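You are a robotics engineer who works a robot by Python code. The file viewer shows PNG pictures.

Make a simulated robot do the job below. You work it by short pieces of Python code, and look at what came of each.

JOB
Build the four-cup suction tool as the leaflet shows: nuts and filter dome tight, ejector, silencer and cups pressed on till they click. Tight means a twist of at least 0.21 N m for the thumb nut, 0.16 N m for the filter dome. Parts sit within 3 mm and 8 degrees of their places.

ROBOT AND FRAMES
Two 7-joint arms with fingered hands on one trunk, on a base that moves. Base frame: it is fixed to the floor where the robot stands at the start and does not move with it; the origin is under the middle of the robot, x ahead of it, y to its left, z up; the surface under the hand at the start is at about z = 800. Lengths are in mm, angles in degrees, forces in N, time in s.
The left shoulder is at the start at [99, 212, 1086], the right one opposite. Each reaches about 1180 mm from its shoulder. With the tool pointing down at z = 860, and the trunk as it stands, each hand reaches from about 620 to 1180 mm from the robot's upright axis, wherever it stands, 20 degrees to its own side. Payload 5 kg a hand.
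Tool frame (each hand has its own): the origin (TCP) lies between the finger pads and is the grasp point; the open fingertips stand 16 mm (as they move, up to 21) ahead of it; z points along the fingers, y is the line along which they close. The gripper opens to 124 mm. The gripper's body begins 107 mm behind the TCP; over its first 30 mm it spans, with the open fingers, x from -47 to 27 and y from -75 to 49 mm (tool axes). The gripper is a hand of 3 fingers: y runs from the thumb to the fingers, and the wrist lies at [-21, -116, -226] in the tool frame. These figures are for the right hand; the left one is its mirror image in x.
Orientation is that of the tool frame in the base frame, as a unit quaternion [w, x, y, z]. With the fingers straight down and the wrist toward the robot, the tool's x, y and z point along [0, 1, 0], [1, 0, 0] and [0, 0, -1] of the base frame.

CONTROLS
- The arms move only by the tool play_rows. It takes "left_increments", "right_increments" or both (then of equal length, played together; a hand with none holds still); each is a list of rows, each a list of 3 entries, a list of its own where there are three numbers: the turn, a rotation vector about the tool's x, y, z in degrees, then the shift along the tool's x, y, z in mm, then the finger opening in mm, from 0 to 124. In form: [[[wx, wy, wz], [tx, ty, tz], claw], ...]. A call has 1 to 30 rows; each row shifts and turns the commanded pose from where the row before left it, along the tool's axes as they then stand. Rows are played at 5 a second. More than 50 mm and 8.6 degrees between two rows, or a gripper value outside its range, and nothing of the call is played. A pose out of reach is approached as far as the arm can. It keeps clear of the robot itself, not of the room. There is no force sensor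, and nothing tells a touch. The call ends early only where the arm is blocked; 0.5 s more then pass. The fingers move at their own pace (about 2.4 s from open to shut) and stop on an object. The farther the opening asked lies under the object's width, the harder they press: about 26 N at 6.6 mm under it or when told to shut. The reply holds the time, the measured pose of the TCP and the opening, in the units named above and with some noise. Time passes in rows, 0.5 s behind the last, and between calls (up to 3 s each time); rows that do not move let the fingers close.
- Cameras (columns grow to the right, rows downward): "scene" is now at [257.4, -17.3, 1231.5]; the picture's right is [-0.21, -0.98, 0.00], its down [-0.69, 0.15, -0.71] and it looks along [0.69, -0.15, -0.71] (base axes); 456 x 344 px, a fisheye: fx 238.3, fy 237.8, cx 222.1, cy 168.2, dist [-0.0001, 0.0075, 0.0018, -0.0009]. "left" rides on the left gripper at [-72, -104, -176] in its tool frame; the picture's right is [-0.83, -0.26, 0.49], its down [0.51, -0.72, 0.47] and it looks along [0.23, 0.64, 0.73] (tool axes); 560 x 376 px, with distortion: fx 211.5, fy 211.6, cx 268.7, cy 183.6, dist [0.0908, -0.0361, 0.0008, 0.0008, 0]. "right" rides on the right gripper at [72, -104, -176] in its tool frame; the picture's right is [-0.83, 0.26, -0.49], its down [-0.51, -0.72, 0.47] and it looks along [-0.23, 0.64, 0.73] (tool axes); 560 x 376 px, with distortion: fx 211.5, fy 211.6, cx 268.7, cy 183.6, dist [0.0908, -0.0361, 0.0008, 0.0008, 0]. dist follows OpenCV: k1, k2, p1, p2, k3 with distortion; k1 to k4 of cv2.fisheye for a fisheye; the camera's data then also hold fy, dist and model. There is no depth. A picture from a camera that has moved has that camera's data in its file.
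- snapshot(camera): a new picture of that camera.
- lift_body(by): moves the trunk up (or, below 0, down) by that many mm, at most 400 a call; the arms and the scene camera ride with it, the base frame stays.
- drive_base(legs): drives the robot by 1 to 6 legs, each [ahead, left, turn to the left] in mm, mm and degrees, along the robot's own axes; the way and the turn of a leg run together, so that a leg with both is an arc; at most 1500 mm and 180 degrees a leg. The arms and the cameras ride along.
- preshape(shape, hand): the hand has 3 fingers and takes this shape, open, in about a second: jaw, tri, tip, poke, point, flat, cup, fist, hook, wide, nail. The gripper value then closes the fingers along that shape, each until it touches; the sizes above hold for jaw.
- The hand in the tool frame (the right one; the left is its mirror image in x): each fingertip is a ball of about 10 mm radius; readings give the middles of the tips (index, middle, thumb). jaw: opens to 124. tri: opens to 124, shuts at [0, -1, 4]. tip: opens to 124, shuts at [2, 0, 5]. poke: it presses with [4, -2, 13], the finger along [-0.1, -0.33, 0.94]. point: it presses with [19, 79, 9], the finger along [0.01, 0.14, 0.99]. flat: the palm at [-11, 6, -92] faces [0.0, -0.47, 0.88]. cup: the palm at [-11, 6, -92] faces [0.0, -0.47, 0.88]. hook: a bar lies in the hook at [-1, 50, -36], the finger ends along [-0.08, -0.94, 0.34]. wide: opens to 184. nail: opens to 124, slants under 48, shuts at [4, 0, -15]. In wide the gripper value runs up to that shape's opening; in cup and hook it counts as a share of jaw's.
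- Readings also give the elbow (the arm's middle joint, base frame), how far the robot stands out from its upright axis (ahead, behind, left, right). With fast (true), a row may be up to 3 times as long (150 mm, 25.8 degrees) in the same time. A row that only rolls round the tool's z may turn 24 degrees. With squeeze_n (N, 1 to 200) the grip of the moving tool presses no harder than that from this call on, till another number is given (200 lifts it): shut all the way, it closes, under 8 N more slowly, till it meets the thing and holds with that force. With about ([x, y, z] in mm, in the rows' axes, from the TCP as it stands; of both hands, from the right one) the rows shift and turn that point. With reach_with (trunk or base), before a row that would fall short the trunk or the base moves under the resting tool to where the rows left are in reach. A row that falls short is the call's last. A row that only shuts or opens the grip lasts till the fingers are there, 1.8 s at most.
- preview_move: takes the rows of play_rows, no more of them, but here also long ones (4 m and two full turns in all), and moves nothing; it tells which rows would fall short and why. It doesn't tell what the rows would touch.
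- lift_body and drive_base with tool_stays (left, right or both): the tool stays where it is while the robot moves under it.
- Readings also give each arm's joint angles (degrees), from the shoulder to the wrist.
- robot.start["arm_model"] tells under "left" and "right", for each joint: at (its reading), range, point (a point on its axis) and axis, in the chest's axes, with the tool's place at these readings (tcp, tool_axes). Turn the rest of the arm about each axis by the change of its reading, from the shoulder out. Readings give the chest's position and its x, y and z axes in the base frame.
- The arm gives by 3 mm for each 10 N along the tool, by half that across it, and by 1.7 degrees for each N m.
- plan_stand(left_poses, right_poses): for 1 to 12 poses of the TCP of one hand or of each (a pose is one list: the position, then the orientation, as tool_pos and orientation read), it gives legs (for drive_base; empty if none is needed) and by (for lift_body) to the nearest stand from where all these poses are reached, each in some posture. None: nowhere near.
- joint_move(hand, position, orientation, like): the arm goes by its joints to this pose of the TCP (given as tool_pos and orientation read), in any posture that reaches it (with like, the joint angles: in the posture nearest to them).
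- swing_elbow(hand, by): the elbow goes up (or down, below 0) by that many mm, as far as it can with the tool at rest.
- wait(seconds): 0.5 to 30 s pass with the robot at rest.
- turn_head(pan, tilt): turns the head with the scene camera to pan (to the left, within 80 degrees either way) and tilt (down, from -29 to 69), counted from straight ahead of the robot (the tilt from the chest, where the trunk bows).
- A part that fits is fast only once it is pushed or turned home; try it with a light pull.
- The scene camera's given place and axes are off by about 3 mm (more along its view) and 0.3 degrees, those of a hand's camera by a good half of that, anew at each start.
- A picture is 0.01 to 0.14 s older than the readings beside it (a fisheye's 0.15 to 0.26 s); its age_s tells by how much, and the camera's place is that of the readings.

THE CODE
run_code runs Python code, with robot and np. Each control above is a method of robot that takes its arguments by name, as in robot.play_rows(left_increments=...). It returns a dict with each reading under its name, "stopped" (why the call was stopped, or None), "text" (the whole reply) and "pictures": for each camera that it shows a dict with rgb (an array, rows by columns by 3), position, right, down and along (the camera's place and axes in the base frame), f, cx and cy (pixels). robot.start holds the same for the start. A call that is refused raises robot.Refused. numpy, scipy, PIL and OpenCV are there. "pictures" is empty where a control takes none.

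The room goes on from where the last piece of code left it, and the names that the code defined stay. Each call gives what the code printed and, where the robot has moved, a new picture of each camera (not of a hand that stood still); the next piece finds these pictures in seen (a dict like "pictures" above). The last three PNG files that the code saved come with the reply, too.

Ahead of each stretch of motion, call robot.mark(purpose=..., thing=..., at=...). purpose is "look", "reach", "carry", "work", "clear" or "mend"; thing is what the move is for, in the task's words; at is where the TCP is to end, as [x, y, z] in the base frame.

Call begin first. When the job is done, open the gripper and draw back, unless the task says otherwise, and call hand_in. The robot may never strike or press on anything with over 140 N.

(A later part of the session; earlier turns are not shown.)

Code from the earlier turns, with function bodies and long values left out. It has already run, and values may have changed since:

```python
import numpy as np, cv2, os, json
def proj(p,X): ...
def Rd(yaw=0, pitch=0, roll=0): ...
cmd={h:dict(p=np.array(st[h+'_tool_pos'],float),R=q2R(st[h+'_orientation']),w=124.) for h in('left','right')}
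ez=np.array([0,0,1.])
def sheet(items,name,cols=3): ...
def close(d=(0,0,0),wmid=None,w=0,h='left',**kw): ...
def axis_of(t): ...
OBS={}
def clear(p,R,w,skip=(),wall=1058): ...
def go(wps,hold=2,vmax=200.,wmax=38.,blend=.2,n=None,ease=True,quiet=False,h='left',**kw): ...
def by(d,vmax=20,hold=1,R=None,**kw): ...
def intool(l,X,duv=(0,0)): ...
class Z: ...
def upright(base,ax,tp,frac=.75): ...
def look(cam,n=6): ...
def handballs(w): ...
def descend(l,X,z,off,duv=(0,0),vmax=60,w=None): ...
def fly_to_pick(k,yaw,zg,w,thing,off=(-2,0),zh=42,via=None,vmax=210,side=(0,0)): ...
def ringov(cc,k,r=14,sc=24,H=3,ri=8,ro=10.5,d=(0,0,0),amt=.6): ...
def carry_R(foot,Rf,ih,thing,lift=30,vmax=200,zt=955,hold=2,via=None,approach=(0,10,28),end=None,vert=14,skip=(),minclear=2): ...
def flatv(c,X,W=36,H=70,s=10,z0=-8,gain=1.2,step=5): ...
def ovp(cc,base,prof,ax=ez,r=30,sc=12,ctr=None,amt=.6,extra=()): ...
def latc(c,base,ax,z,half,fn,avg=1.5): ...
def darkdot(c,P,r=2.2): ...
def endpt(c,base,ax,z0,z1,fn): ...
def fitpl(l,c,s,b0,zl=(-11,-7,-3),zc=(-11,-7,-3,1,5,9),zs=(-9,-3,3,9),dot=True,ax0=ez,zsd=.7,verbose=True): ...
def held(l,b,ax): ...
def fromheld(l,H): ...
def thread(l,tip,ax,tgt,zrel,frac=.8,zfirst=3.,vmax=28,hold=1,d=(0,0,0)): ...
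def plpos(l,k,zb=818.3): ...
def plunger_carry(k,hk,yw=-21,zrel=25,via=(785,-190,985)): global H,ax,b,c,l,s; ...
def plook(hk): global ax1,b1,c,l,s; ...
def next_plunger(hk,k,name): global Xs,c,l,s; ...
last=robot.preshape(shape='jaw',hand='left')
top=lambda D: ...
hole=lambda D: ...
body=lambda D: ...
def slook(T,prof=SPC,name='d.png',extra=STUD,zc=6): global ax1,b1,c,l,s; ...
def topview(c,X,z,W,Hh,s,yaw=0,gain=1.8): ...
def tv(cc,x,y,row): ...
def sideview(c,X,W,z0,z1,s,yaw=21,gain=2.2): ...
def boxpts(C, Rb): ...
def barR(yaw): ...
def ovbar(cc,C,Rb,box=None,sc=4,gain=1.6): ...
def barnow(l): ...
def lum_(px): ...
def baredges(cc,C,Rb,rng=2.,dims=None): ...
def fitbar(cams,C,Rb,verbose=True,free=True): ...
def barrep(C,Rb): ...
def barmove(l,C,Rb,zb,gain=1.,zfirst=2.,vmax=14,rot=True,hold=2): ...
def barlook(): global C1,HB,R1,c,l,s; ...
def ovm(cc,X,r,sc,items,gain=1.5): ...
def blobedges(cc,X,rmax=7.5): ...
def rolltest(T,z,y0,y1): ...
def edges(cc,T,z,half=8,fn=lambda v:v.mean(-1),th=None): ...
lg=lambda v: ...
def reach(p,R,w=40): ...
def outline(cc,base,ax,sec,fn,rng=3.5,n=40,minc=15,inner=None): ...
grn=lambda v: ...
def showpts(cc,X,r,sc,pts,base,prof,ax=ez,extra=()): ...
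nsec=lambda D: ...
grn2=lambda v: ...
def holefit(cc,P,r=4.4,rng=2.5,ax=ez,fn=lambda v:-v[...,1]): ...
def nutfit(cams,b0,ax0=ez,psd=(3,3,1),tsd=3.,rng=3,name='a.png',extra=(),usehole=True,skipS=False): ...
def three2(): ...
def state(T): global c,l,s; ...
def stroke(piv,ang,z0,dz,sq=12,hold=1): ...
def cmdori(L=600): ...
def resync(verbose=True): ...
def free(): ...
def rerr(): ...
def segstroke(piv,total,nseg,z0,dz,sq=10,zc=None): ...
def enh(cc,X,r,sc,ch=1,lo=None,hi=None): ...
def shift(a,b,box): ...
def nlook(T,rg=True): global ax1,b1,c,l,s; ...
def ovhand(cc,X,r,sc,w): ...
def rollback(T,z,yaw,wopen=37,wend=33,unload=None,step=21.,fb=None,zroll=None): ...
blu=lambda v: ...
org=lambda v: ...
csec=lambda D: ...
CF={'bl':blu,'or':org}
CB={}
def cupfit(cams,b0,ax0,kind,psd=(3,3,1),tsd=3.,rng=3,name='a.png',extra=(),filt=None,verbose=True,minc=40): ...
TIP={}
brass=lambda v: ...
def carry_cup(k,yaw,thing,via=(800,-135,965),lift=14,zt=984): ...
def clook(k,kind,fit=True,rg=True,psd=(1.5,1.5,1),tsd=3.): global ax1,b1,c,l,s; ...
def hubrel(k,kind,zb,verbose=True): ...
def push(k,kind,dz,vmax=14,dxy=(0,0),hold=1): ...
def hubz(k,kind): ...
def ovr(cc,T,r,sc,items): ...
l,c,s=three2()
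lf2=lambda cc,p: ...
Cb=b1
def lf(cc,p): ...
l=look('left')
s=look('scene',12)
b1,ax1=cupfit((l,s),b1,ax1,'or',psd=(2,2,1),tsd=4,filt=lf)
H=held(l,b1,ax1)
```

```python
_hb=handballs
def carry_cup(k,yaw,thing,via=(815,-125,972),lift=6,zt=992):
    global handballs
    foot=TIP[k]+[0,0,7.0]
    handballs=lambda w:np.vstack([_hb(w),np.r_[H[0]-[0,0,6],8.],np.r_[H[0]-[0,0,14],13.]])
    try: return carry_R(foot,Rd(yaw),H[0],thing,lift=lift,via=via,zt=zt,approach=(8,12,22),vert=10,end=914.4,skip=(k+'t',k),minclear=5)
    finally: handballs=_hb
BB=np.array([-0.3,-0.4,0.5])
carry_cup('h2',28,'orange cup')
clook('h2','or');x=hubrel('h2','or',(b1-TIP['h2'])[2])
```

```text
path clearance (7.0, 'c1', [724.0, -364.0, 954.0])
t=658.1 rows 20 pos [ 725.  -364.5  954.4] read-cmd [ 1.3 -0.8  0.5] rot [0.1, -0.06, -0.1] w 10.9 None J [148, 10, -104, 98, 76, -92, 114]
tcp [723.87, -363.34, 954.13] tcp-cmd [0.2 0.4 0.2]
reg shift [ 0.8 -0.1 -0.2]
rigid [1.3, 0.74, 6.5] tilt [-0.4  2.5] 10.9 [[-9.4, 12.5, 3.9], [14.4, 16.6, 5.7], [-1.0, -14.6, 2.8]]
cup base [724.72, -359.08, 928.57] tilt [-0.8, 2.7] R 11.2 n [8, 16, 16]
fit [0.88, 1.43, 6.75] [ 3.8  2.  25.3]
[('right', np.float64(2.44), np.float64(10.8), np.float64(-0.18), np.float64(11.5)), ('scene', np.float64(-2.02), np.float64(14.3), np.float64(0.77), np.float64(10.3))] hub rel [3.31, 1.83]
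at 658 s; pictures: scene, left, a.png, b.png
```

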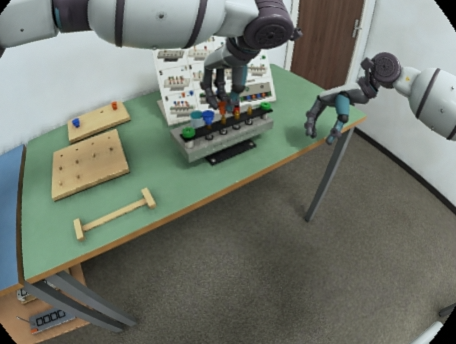

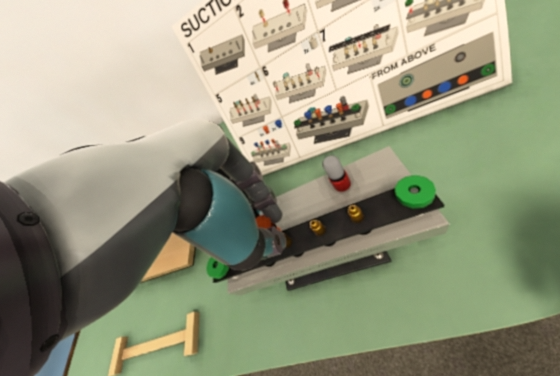

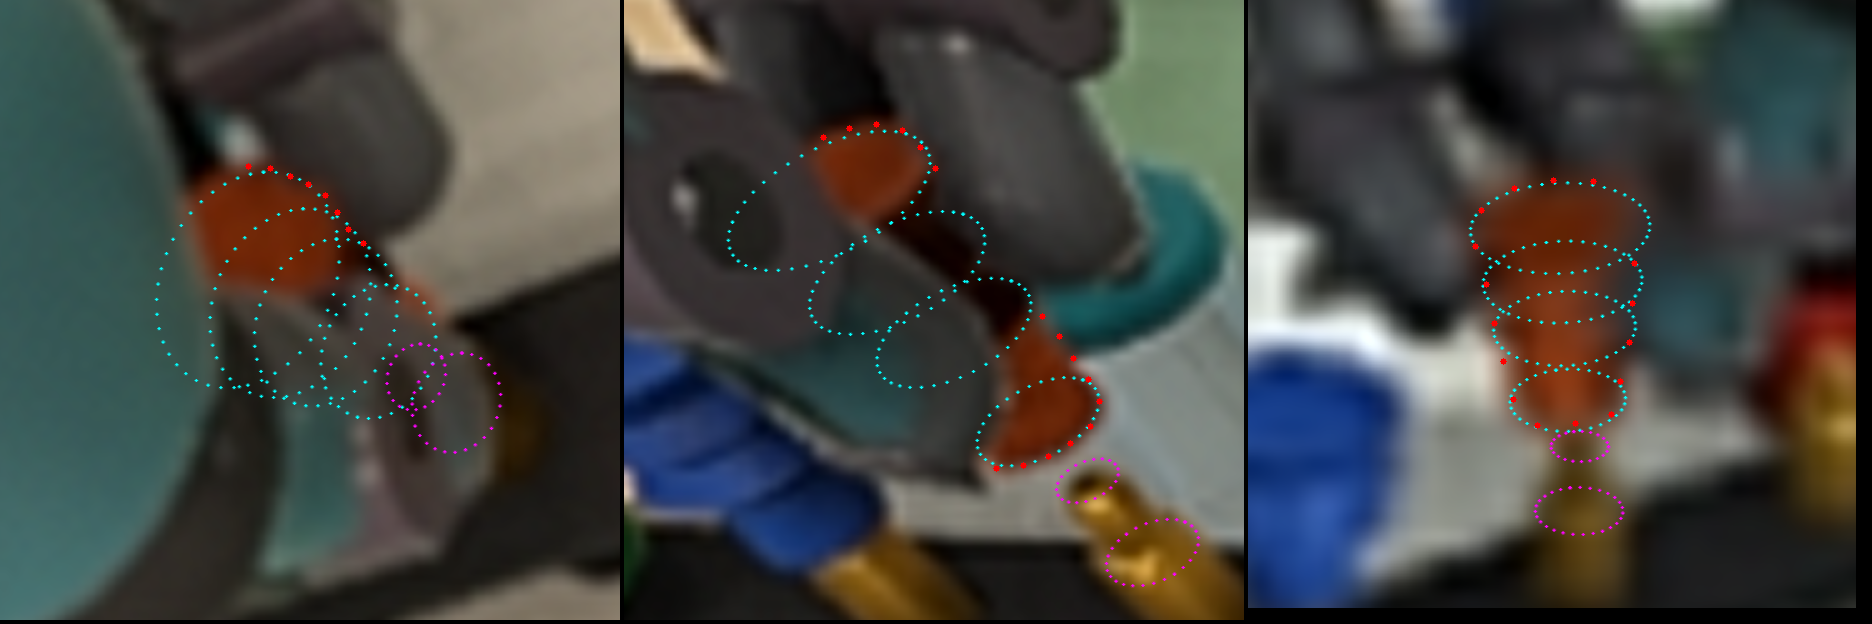

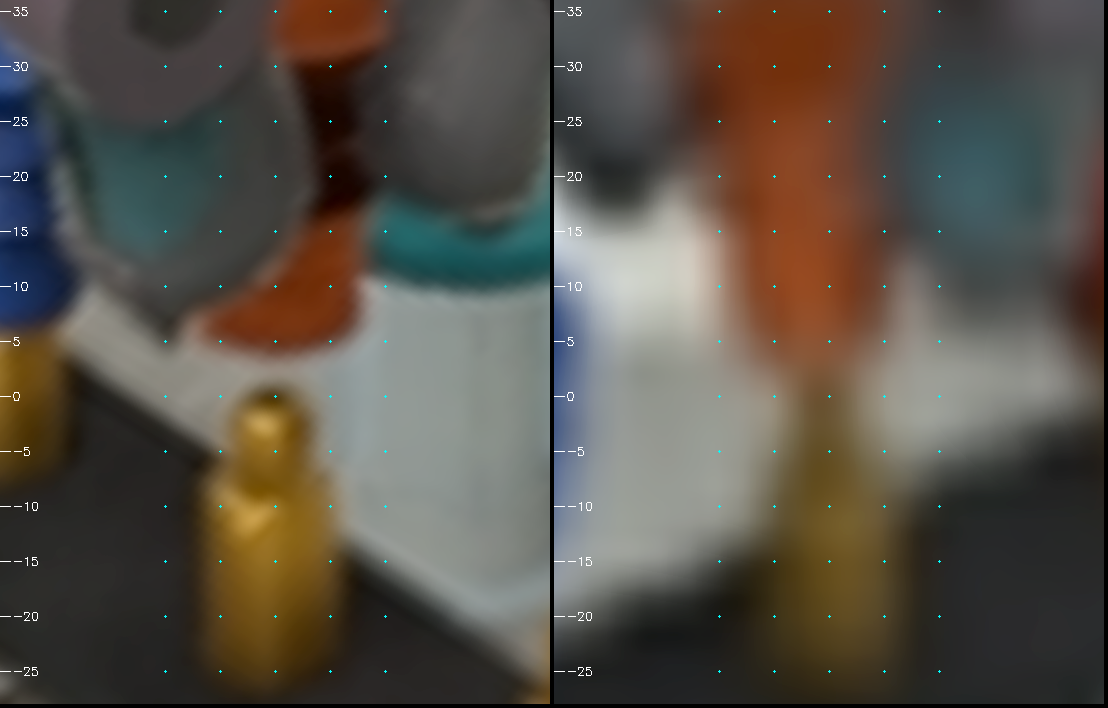

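```python
b1=TIP['h2']+[1.0,1.5,6.9];H=held(l,b1,ax1)
pf=l['tp'][0]+[-1,-1.5,-15.5]
for w in(10,22,30): print(w,[(y,)+clear(TIP['h2']+[0,0,17]-Rd(y)@np.r_[H[0][:2],0],Rd(y),w,skip=('h2','h2t')) for y in(28,22,16)])
thread(l,b1,ax1,TIP['h2'],2.0,frac=.6,zfirst=2,vmax=14,d=(0.2,0.3,0))
def hubrel(k,kind,zb,verbose=True):
    T=TIP[k];A=[];b=[];out=[]
    for cc in(c,s):
        e,xh,wh=edges(cc,T+np.r_[(b1-T)[:2],0],zb+2.0,half=11.5,fn=CF[kind]);xh+=e[:2]@(b1-T)[:2]
        if cc['cam']=='right' and wh<14.3: xh=xh+wh/2-7.5
        e2,xp,wp=edges(cc,T,-17 if zb>-3 else -19,half=10,fn=lambda v:np.minimum(brass(v),70))
        out.append((cc['cam'],round(float(xh),2),round(float(wh),1),round(float(xp),2),round(float(wp),1)));A.append(e[:2]);b.append(xh-(xp if abs(xp)<1.2 else 0)*.6)
    x=np.linalg.solve(np.array(A),np.array(b))
    if verbose: print(out,'hub rel',np.round(x,2).tolist())
    return x
clook('h2','or',fit=False);x=hubrel('h2','or',(b1-TIP['h2'])[2])
```

```text
10 [(28, 5.8, 'c1'), (22, 7.5, 'c1'), (16, 9.2, 'c1')]
22 [(28, 7.8, 'c1'), (22, 10.1, 'c1'), (16, 12.4, 'c1')]
30 [(28, 9.6, 'c1'), (22, 12.3, 'c1'), (16, 14.9, 'c1')]
move [-0.8 -1.2  0. ] -4.9
t=659.4 rows 6 pos [ 724.4 -364.6  948.9] read-cmd [1.3 1.  0.1] rot [-0.14, -0.04, -0.1] w 10.3 None J [148, 9, -104, 98, 77, -93, 113]
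tcp [724.09, -364.61, 949.34] tcp-cmd [1.  1.  0.5]
reg shift [-0.  -0.  -0.1]
rigid [0.19, 0.86, 2.4] tilt [-0.4  1.4] 10.3 [[-7.2, 11.6, 3.1], [16.0, 15.7, 5.0], [-1.0, -14.6, 2.8]]
[('right', -0.29, 9.2, -0.12, 11.6), ('scene', -1.16, 13.5, 1.0, 10.3)] hub rel [0.35, 1.72]
at 659 s; pictures: scene, left, b.png
```

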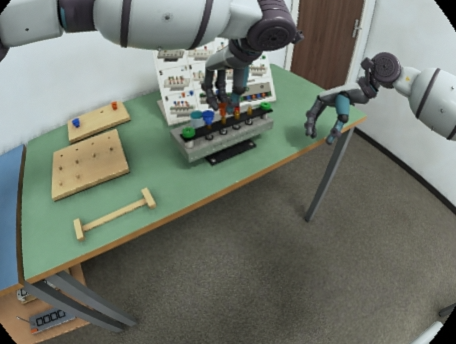

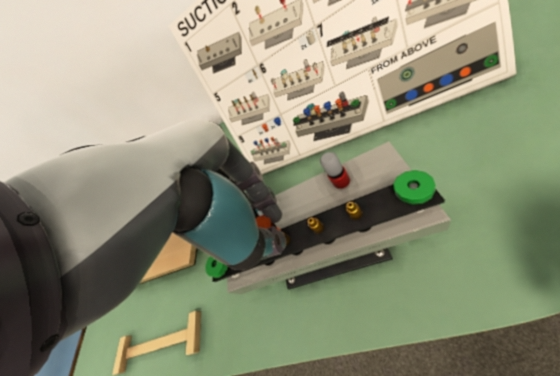

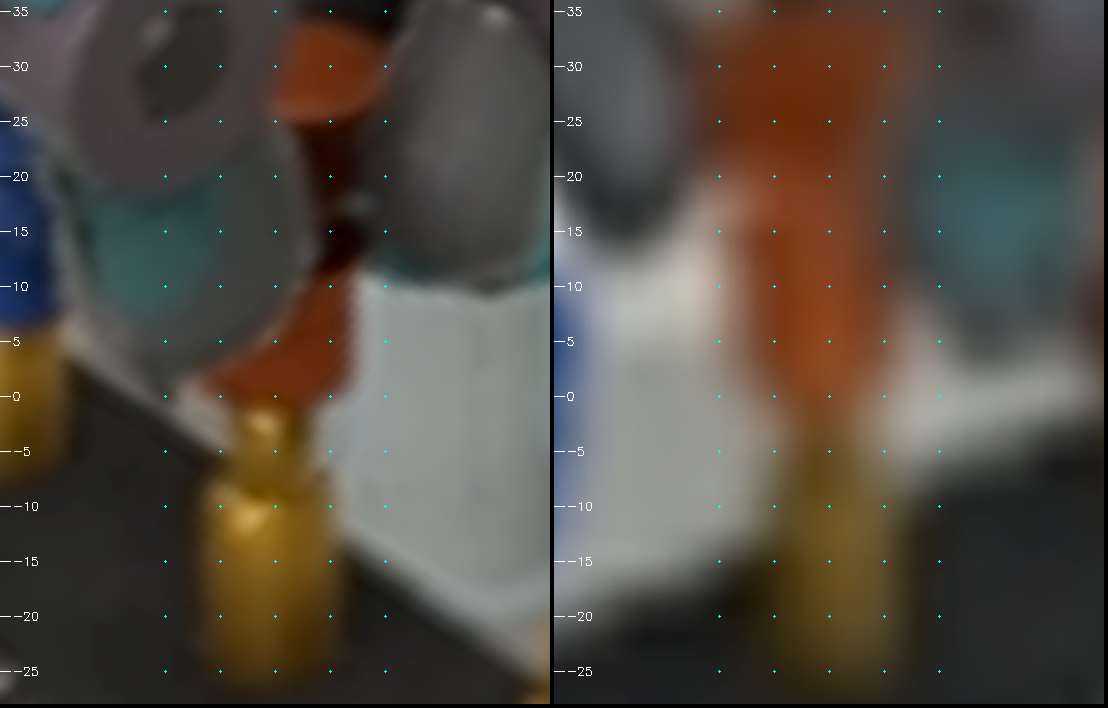

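```python
robot.mark(purpose='work',thing='orange cup',at=(TIP['h2']+[0,0,18]).round().tolist())
Z0=0.3
go([(cmd['left']['p']+[-0.15,-0.9,-1.2],None,None,8),(cmd['left']['p']+[-0.15,-0.9,-9.6],None,None,14)],blend=.04,hold=0,squeeze_n=26)
clook('h2','or',fit=False);F=((l['tp'][0]-cmd['left']['p'])[2]-Z0)/.3;print('FORCE',F,'hub z',hubz('h2','or'))
```

```text
t=660.8 rows 6 pos [ 723.  -365.3  940.2] read-cmd [0.  1.2 1. ] rot [-0.14, -0.04, -0.1] w 10.7 None J [148, 9, -105, 98, 76, -93, 114]
tcp [722.33, -364.42, 939.69] tcp-cmd [-0.6  2.1  0.4]
reg shift [ 0.8 -1.1  0.2]
rigid [-0.75, 0.05, -6.99] tilt [-0.4  1.4] 10.7 [[-9.3, 10.5, 4.4], [14.5, 15.8, 5.1], [-1.0, -14.6, 2.8]]
FORCE 1.0862061477180305 hub z -7.4
at 661 s; pictures: scene, left, b.png
```

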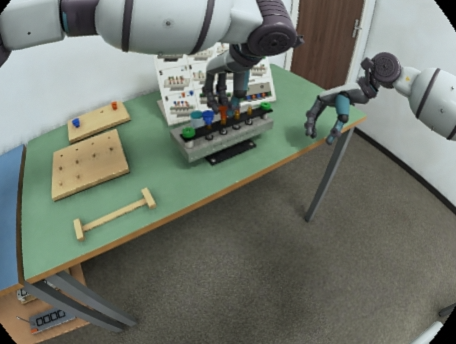

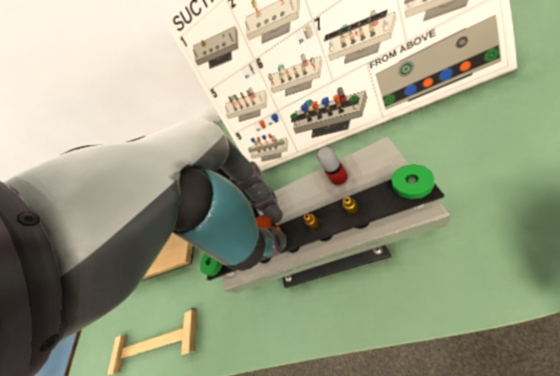

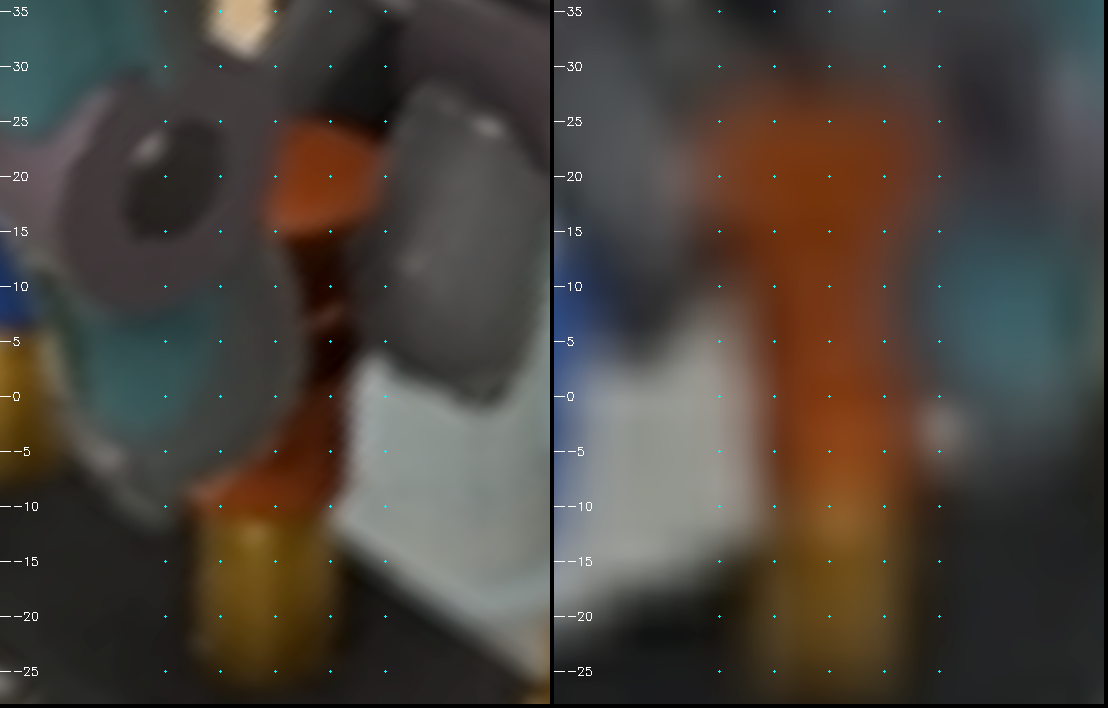

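```python
Zn=cmd['left']['p'][2]
push('h2','or',12.8,vmax=16,dxy=(0.4,0.7))
print('hub z',hubz('h2','or'))
```

```text
t=662.5 rows 8 pos [ 723.3 -366.8  936.9] read-cmd [-0.1 -1.  10.5] rot [-0.12, -0.45, -0.01] w 11.9 None J [148, 9, -105, 98, 76, -92, 114]
tcp [722.22, -365.77, 937.54] tcp-cmd [-1.1  0.  11.1]
reg shift [ 1.2 -0.3 -0.6]
rigid [-0.28, -0.49, -9.92] tilt [-0.8  1.3] 11.9 [[-8.8, 9.8, 3.5], [15.4, 15.7, 4.9], [-1.5, -13.2, 3.0]]
FORCE 34.0 cmd base -20.1
hub z -7.77
at 663 s; pictures: scene, b.png
```

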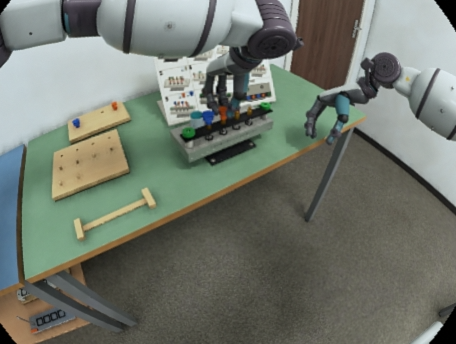

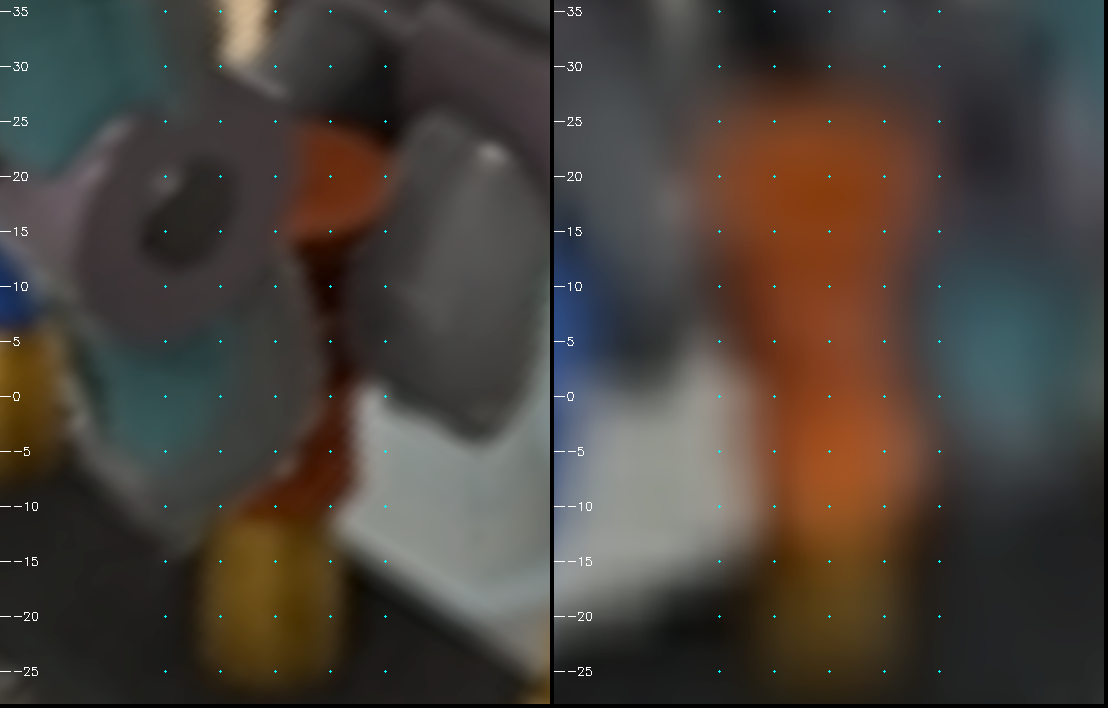

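```python
p=cmd['left']['p'].copy()
go([(p+[0,0,-2.0],None,None,10),(p+[0,0,-2.05],None,None,.25),(np.r_[p[:2],942.9],None,None,24)],blend=0,hold=1)
clook('h2','or',fit=False);F=((l['tp'][0]-cmd['left']['p'])[2]-Z0)/.3;print('FORCE',F,'hub z',hubz('h2','or'))
```

```text
t=664.7 rows 9 pos [ 724.1 -366.1  942.1] read-cmd [ 0.7 -0.3 -0.8] rot [-0.08, 0.06, -0.26] w 9.7 None J [148, 9, -105, 98, 76, -93, 114]
tcp [723.38, -365.1, 942.07] tcp-cmd [ 0.   0.7 -0.8]
reg shift [0.5 0.1 1.1]
rigid [-0.03, 0.51, -3.71] tilt [-0.3  1.4] 9.7 [[-8.7, 8.9, 3.6], [16.1, 17.3, 5.6], [-0.2, -12.8, 3.5]]
FORCE -0.12166838962775725 hub z -1.12
at 665 s; pictures: scene, left, b.png
```

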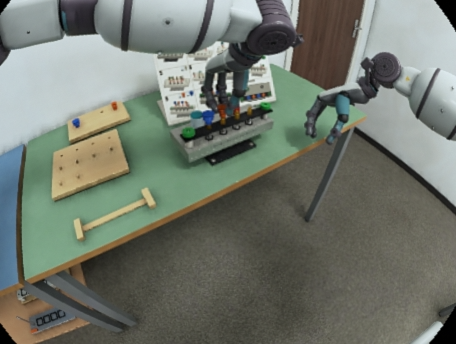

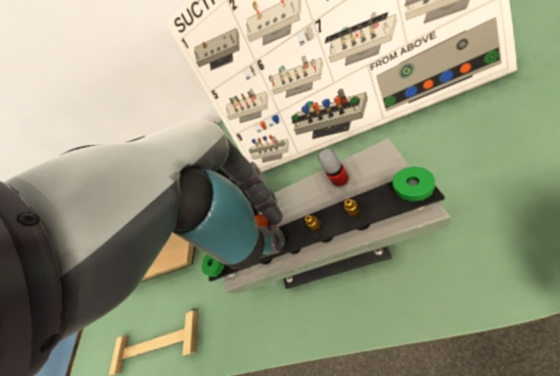

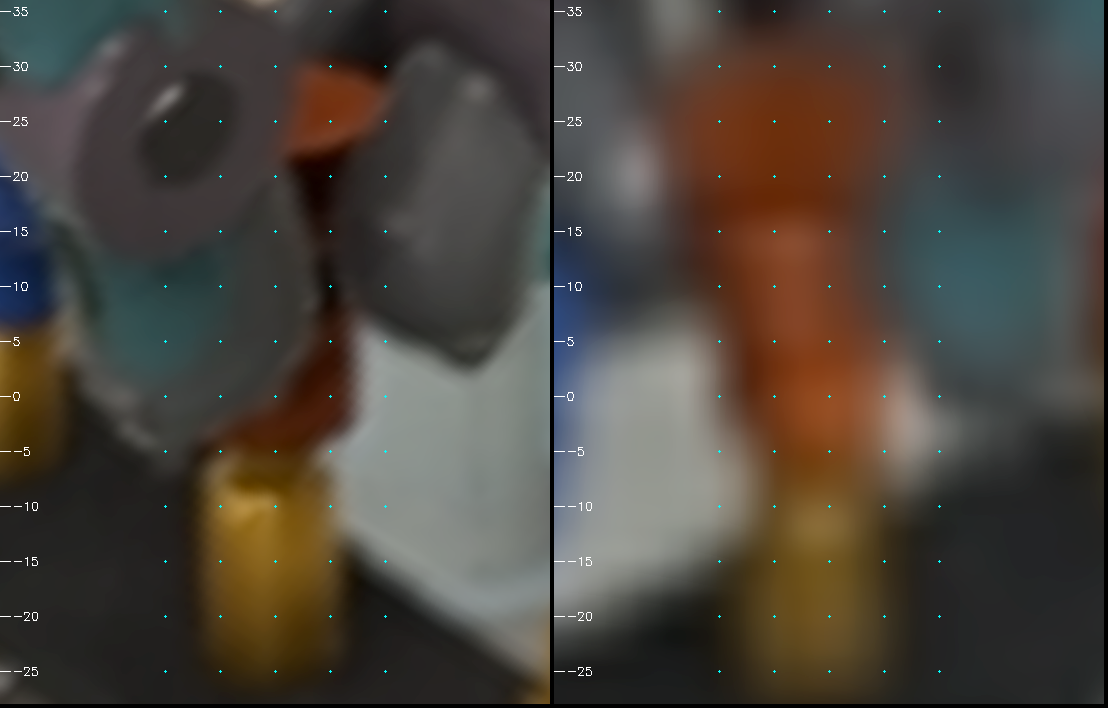

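```python
robot.mark(purpose='mend',thing='orange cup',at=(TIP['h2']+[0,0,16]).round().tolist())
H=held(l,TIP['h2']+[0,0.6,-1.1],ez)
by((0,0,6),vmax=16,hold=1,squeeze_n=20)
clook('h2','or',psd=(1.5,1.5,1.5),tsd=5);x=hubrel('h2','or',(b1-TIP['h2'])[2])
```

```text
t=665.7 rows 5 pos [ 724.2 -365.6  948.1] read-cmd [ 0.8  0.2 -0.8] rot [-0.08, 0.06, -0.26] w 9.8 None J [148, 9, -104, 98, 76, -93, 113]
tcp [723.01, -365.02, 948.01] tcp-cmd [-0.3  0.8 -0.9]
reg shift [ 0.8 -0.3  0. ]
rigid [-0.04, 0.27, 3.78] tilt [0. 0.] 9.8 [[-8.5, 9.9, 4.2], [17.7, 18.4, 5.6], [-1.2, -13.1, 3.2]]
cup base [723.99, -358.89, 924.91] tilt [0.5, 2.4] R 11.2 n [5, 9, 16]
fit [0.15, 1.62, 3.1] [ 5.   3.1 23.3]
[('right', -0.3, 14.2, -0.03, 11.5), ('scene', -2.27, 14.5, -0.15, 11.2)] hub rel [0.42, 2.14]
at 666 s; pictures: scene, left, a.png, b.png
```

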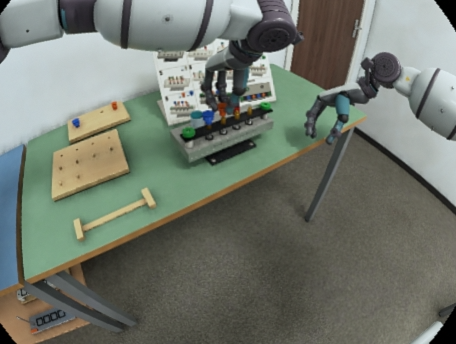

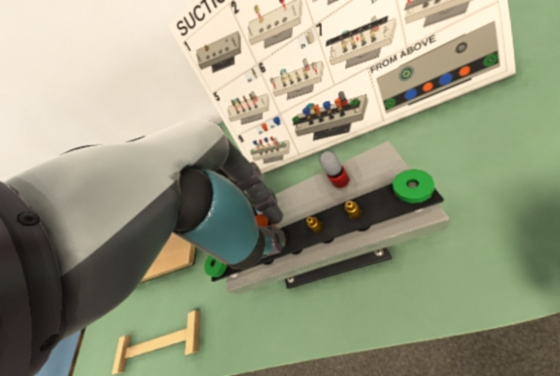

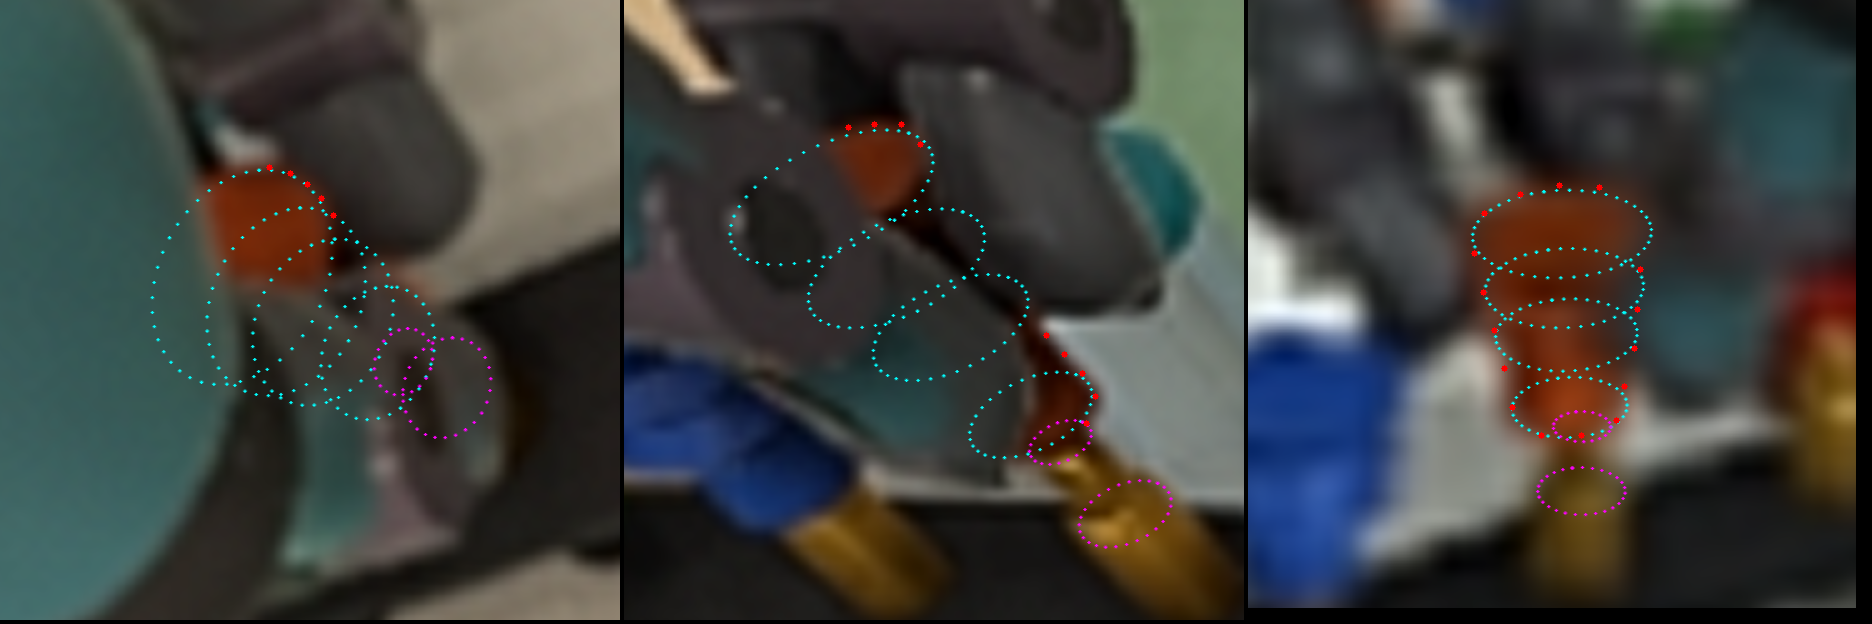

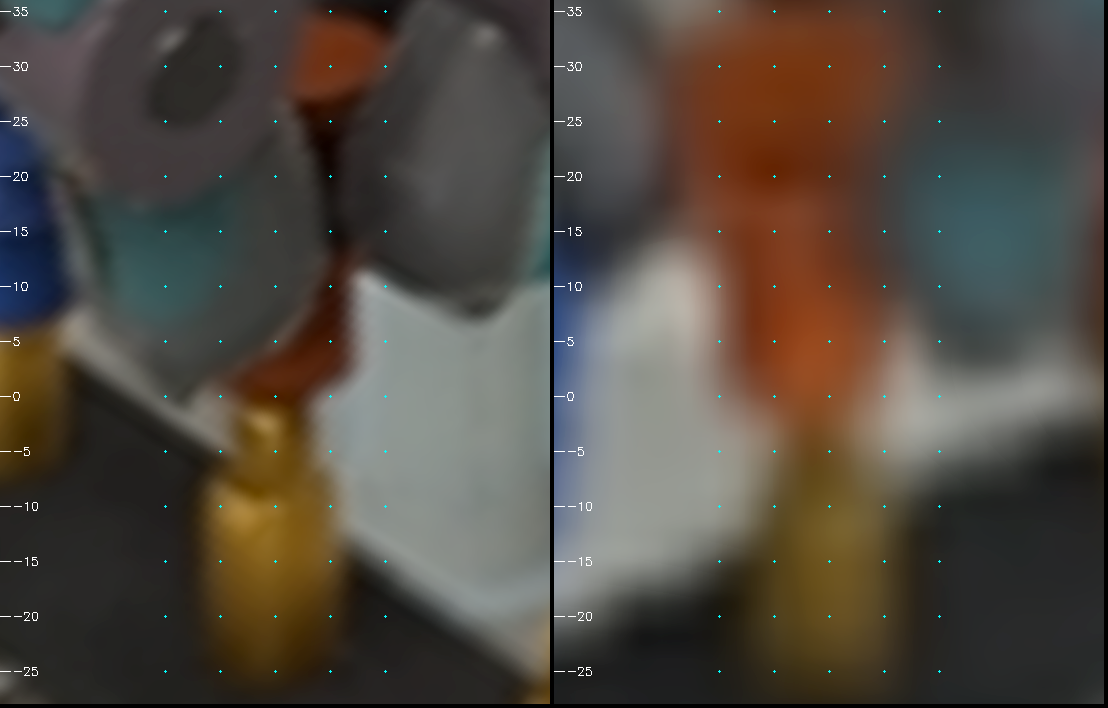

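```python
b1=TIP['h2']+[0.3,1.9,3.1];ax1=axis_of(np.array([0.7,3.8]));H=held(l,b1,ax1)
p1,R1=upright(b1,ax1,l['tp'],.9)
go([(p1+[-0.2,-1.5,-0.6],R1,None,6)],hold=1)
clook('h2','or',psd=(1,1,1),tsd=3);x=hubrel('h2','or',(b1-TIP['h2'])[2])
```

```text
t=667.1 rows 6 pos [ 721.8 -367.7  948.7] read-cmd [-1.1  1.   0.9] rot [-0.06, -0.03, -0.19] w 9.6 None J [148, 7, -105, 97, 76, -95, 112]
tcp [721.84, -367.67, 948.37] tcp-cmd [-1.   1.   0.5]
reg shift [ 1.1 -0.2 -0.7]
rigid [-0.32, 0.74, 3.17] tilt [-0.1  0.3] 9.6 [[-8.5, 9.9, 4.2], [17.7, 18.4, 5.6], [-1.2, -13.1, 3.2]]
cup base [723.64, -360.04, 925.08] tilt [-0.9, 0.9] R 11.2 n [5, 9, 18]
fit [-0.2, 0.47, 3.27] [ 4.9  3.3 23.2]
[('right', -0.4, 14.2, -0.09, 11.6), ('scene', -0.63, 13.3, 0.27, 10.8)] hub rel [-0.09, 0.83]
at 667 s; pictures: scene, a.png, b.png
```

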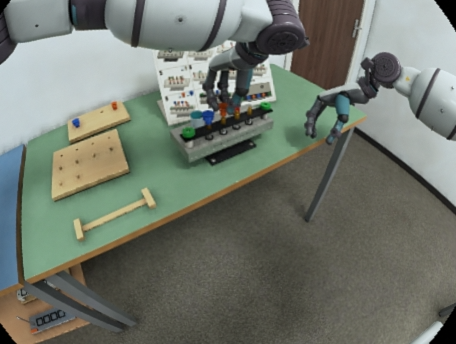

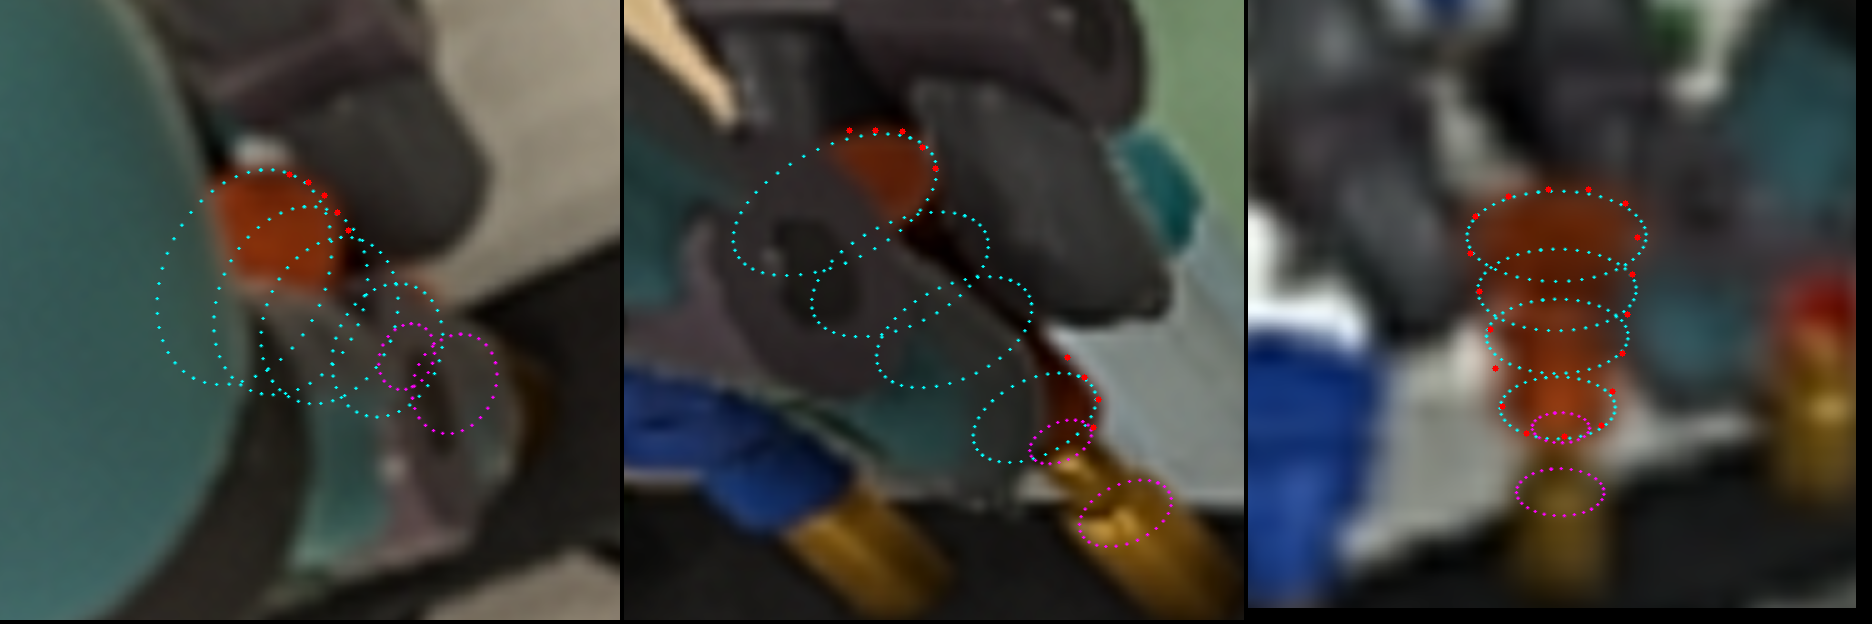

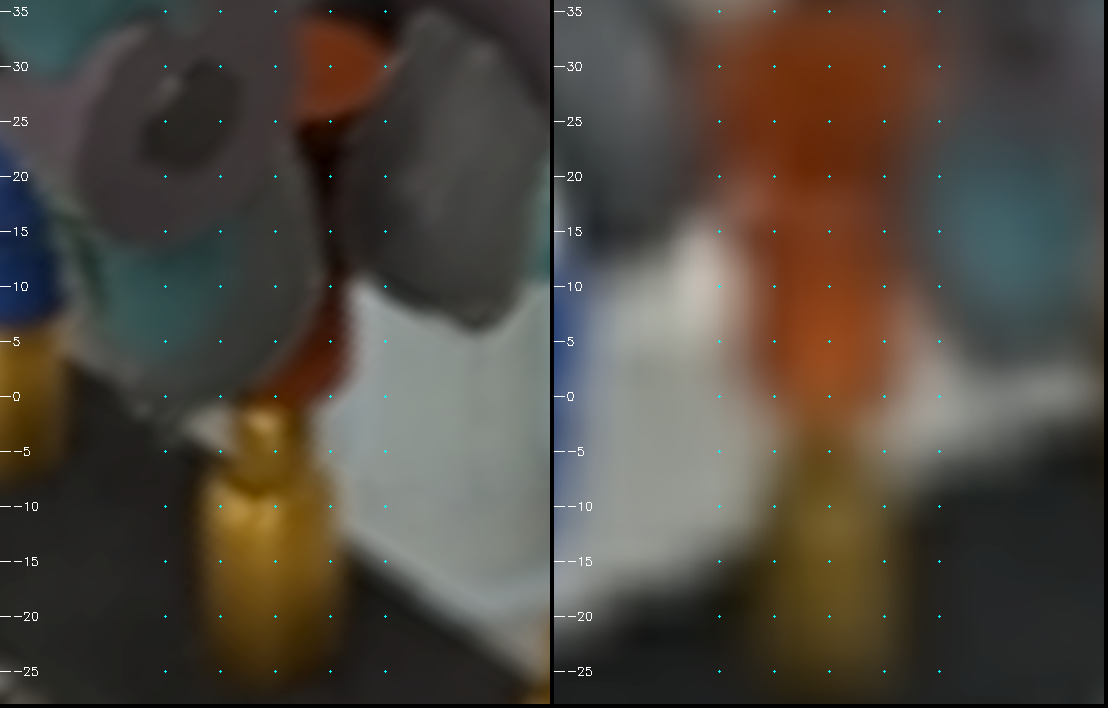

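```python
H=held(l,TIP['h2']+[-0.15,0.65,3.2],axis_of(np.array([-.5,.6])))
robot.mark(purpose='work',thing='orange cup',at=(TIP['h2']+[0,0,16]).round().tolist())
Z0=0.1
go([(cmd['left']['p']+[0,-0.3,-2],None,None,10),(cmd['left']['p']+[0,-0.3,-11.0],None,None,15)],blend=.04,hold=0,squeeze_n=26)
clook('h2','or',fit=False);F=((l['tp'][0]-cmd['left']['p'])[2]-Z0)/.3;print('FORCE',F,'hub z',hubz('h2','or'))
Zn=cmd['left']['p'][2]
if F<12 and (b1-TIP['h2'])[2]<-6:
    push('h2','or',13.0,vmax=16,dxy=(0.3,0.6),hold=2);print('hub z',hubz('h2','or'))
```

```text
t=668.7 rows 7 pos [ 723.8 -368.2  943.2] read-cmd [0.9 0.8 6.4] rot [-0.08, -0.29, -0.2] w 9.2 None J [149, 7, -106, 97, 77, -94, 113]
tcp [722.78, -368.1, 943.66] tcp-cmd [-0.1  0.9  6.8]
reg shift [ 0.1 -0.7 -0.2]
rigid [-0.13, -0.29, -1.02] tilt [-0.7  0.6] 9.2 [[-9.2, 8.2, 3.0], [15.3, 17.3, 4.9], [-1.2, -13.1, 3.2]]
FORCE 21.613399656586203 hub z -5.28
at 669 s; pictures: scene, left, b.png
```

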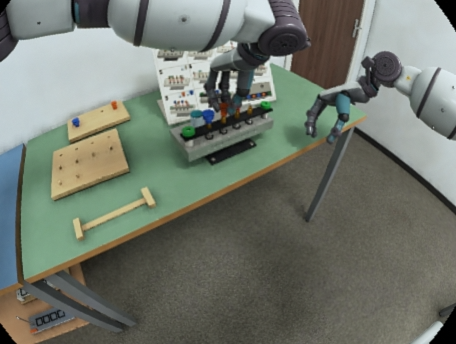

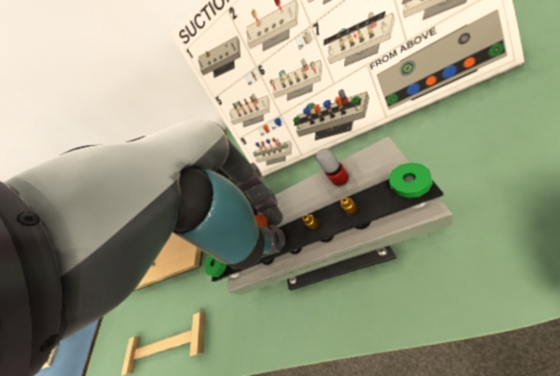

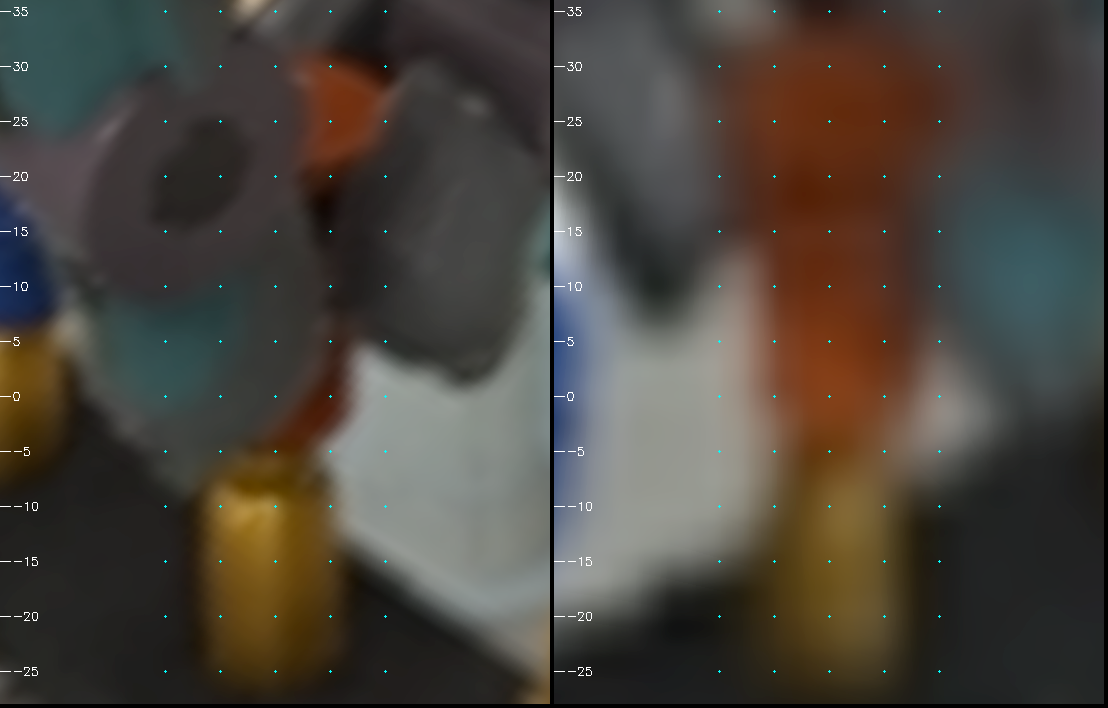

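```python
robot.mark(purpose='mend',thing='orange cup',at=(TIP['h2']+[0,0,16]).round().tolist())
by((0,0,20),vmax=30,hold=1,squeeze_n=20)
clook('h2','or',psd=(1,1,1.5),tsd=3);x=hubrel('h2','or',(b1-TIP['h2'])[2])
for k in('h2','h3','h4'):
    u=darkdot(c,TIP[k],1.5);print(k,np.round(u-proj(c,TIP[k]),2),'z if on axis',[round(float(np.linalg.norm(proj(c,TIP[k]+[0,0,z])-u)),2) for z in(0,.5,1,1.5)])
sheet([flatv(c,TIP[k],W=30,H=68,s=13,z0=-58,gain=1.5) for k in('h1','h2','h3','h4')],'c.png',4)
```

```text
t=670.2 rows 7 pos [ 723.6 -368.5  955.7] read-cmd [ 0.7  0.5 -1.1] rot [-0.15, 0.02, -0.19] w 7.8 None J [150, 7, -105, 96, 77, -95, 112]
tcp [723.14, -368.41, 955.89] tcp-cmd [ 0.3  0.6 -1. ]
reg shift [ 0.6  0.3 -0.3]
rigid [0.66, 0.41, 11.16] tilt [-0.5  0.8] 7.8 [[-8.4, 8.9, 4.7], [17.1, 16.3, 5.5], [-1.2, -13.1, 3.2]]
cup base [724.31, -360.69, 932.92] tilt [-2.0, 1.1] R 11.2 n [5, 10, 18]
fit [0.48, -0.18, 11.1] [ 4.6  3.  23.3]
[('right', 0.63, 14.2, -0.08, 11.5), ('scene', 0.67, 14.4, 0.43, 11.4)] hub rel [0.54, -0.54]
h2 [-0.1  0.1] z if on axis [0.15, 0.49, 0.98, 1.48]
h3 [-0.2  0.1] z if on axis [0.25, 0.44, 0.88, 1.35]
h4 [-0.1 -0. ] z if on axis [0.07, 0.38, 0.83, 1.27]
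at 670 s; pictures: scene, left, a.png, b.png, c.png
```

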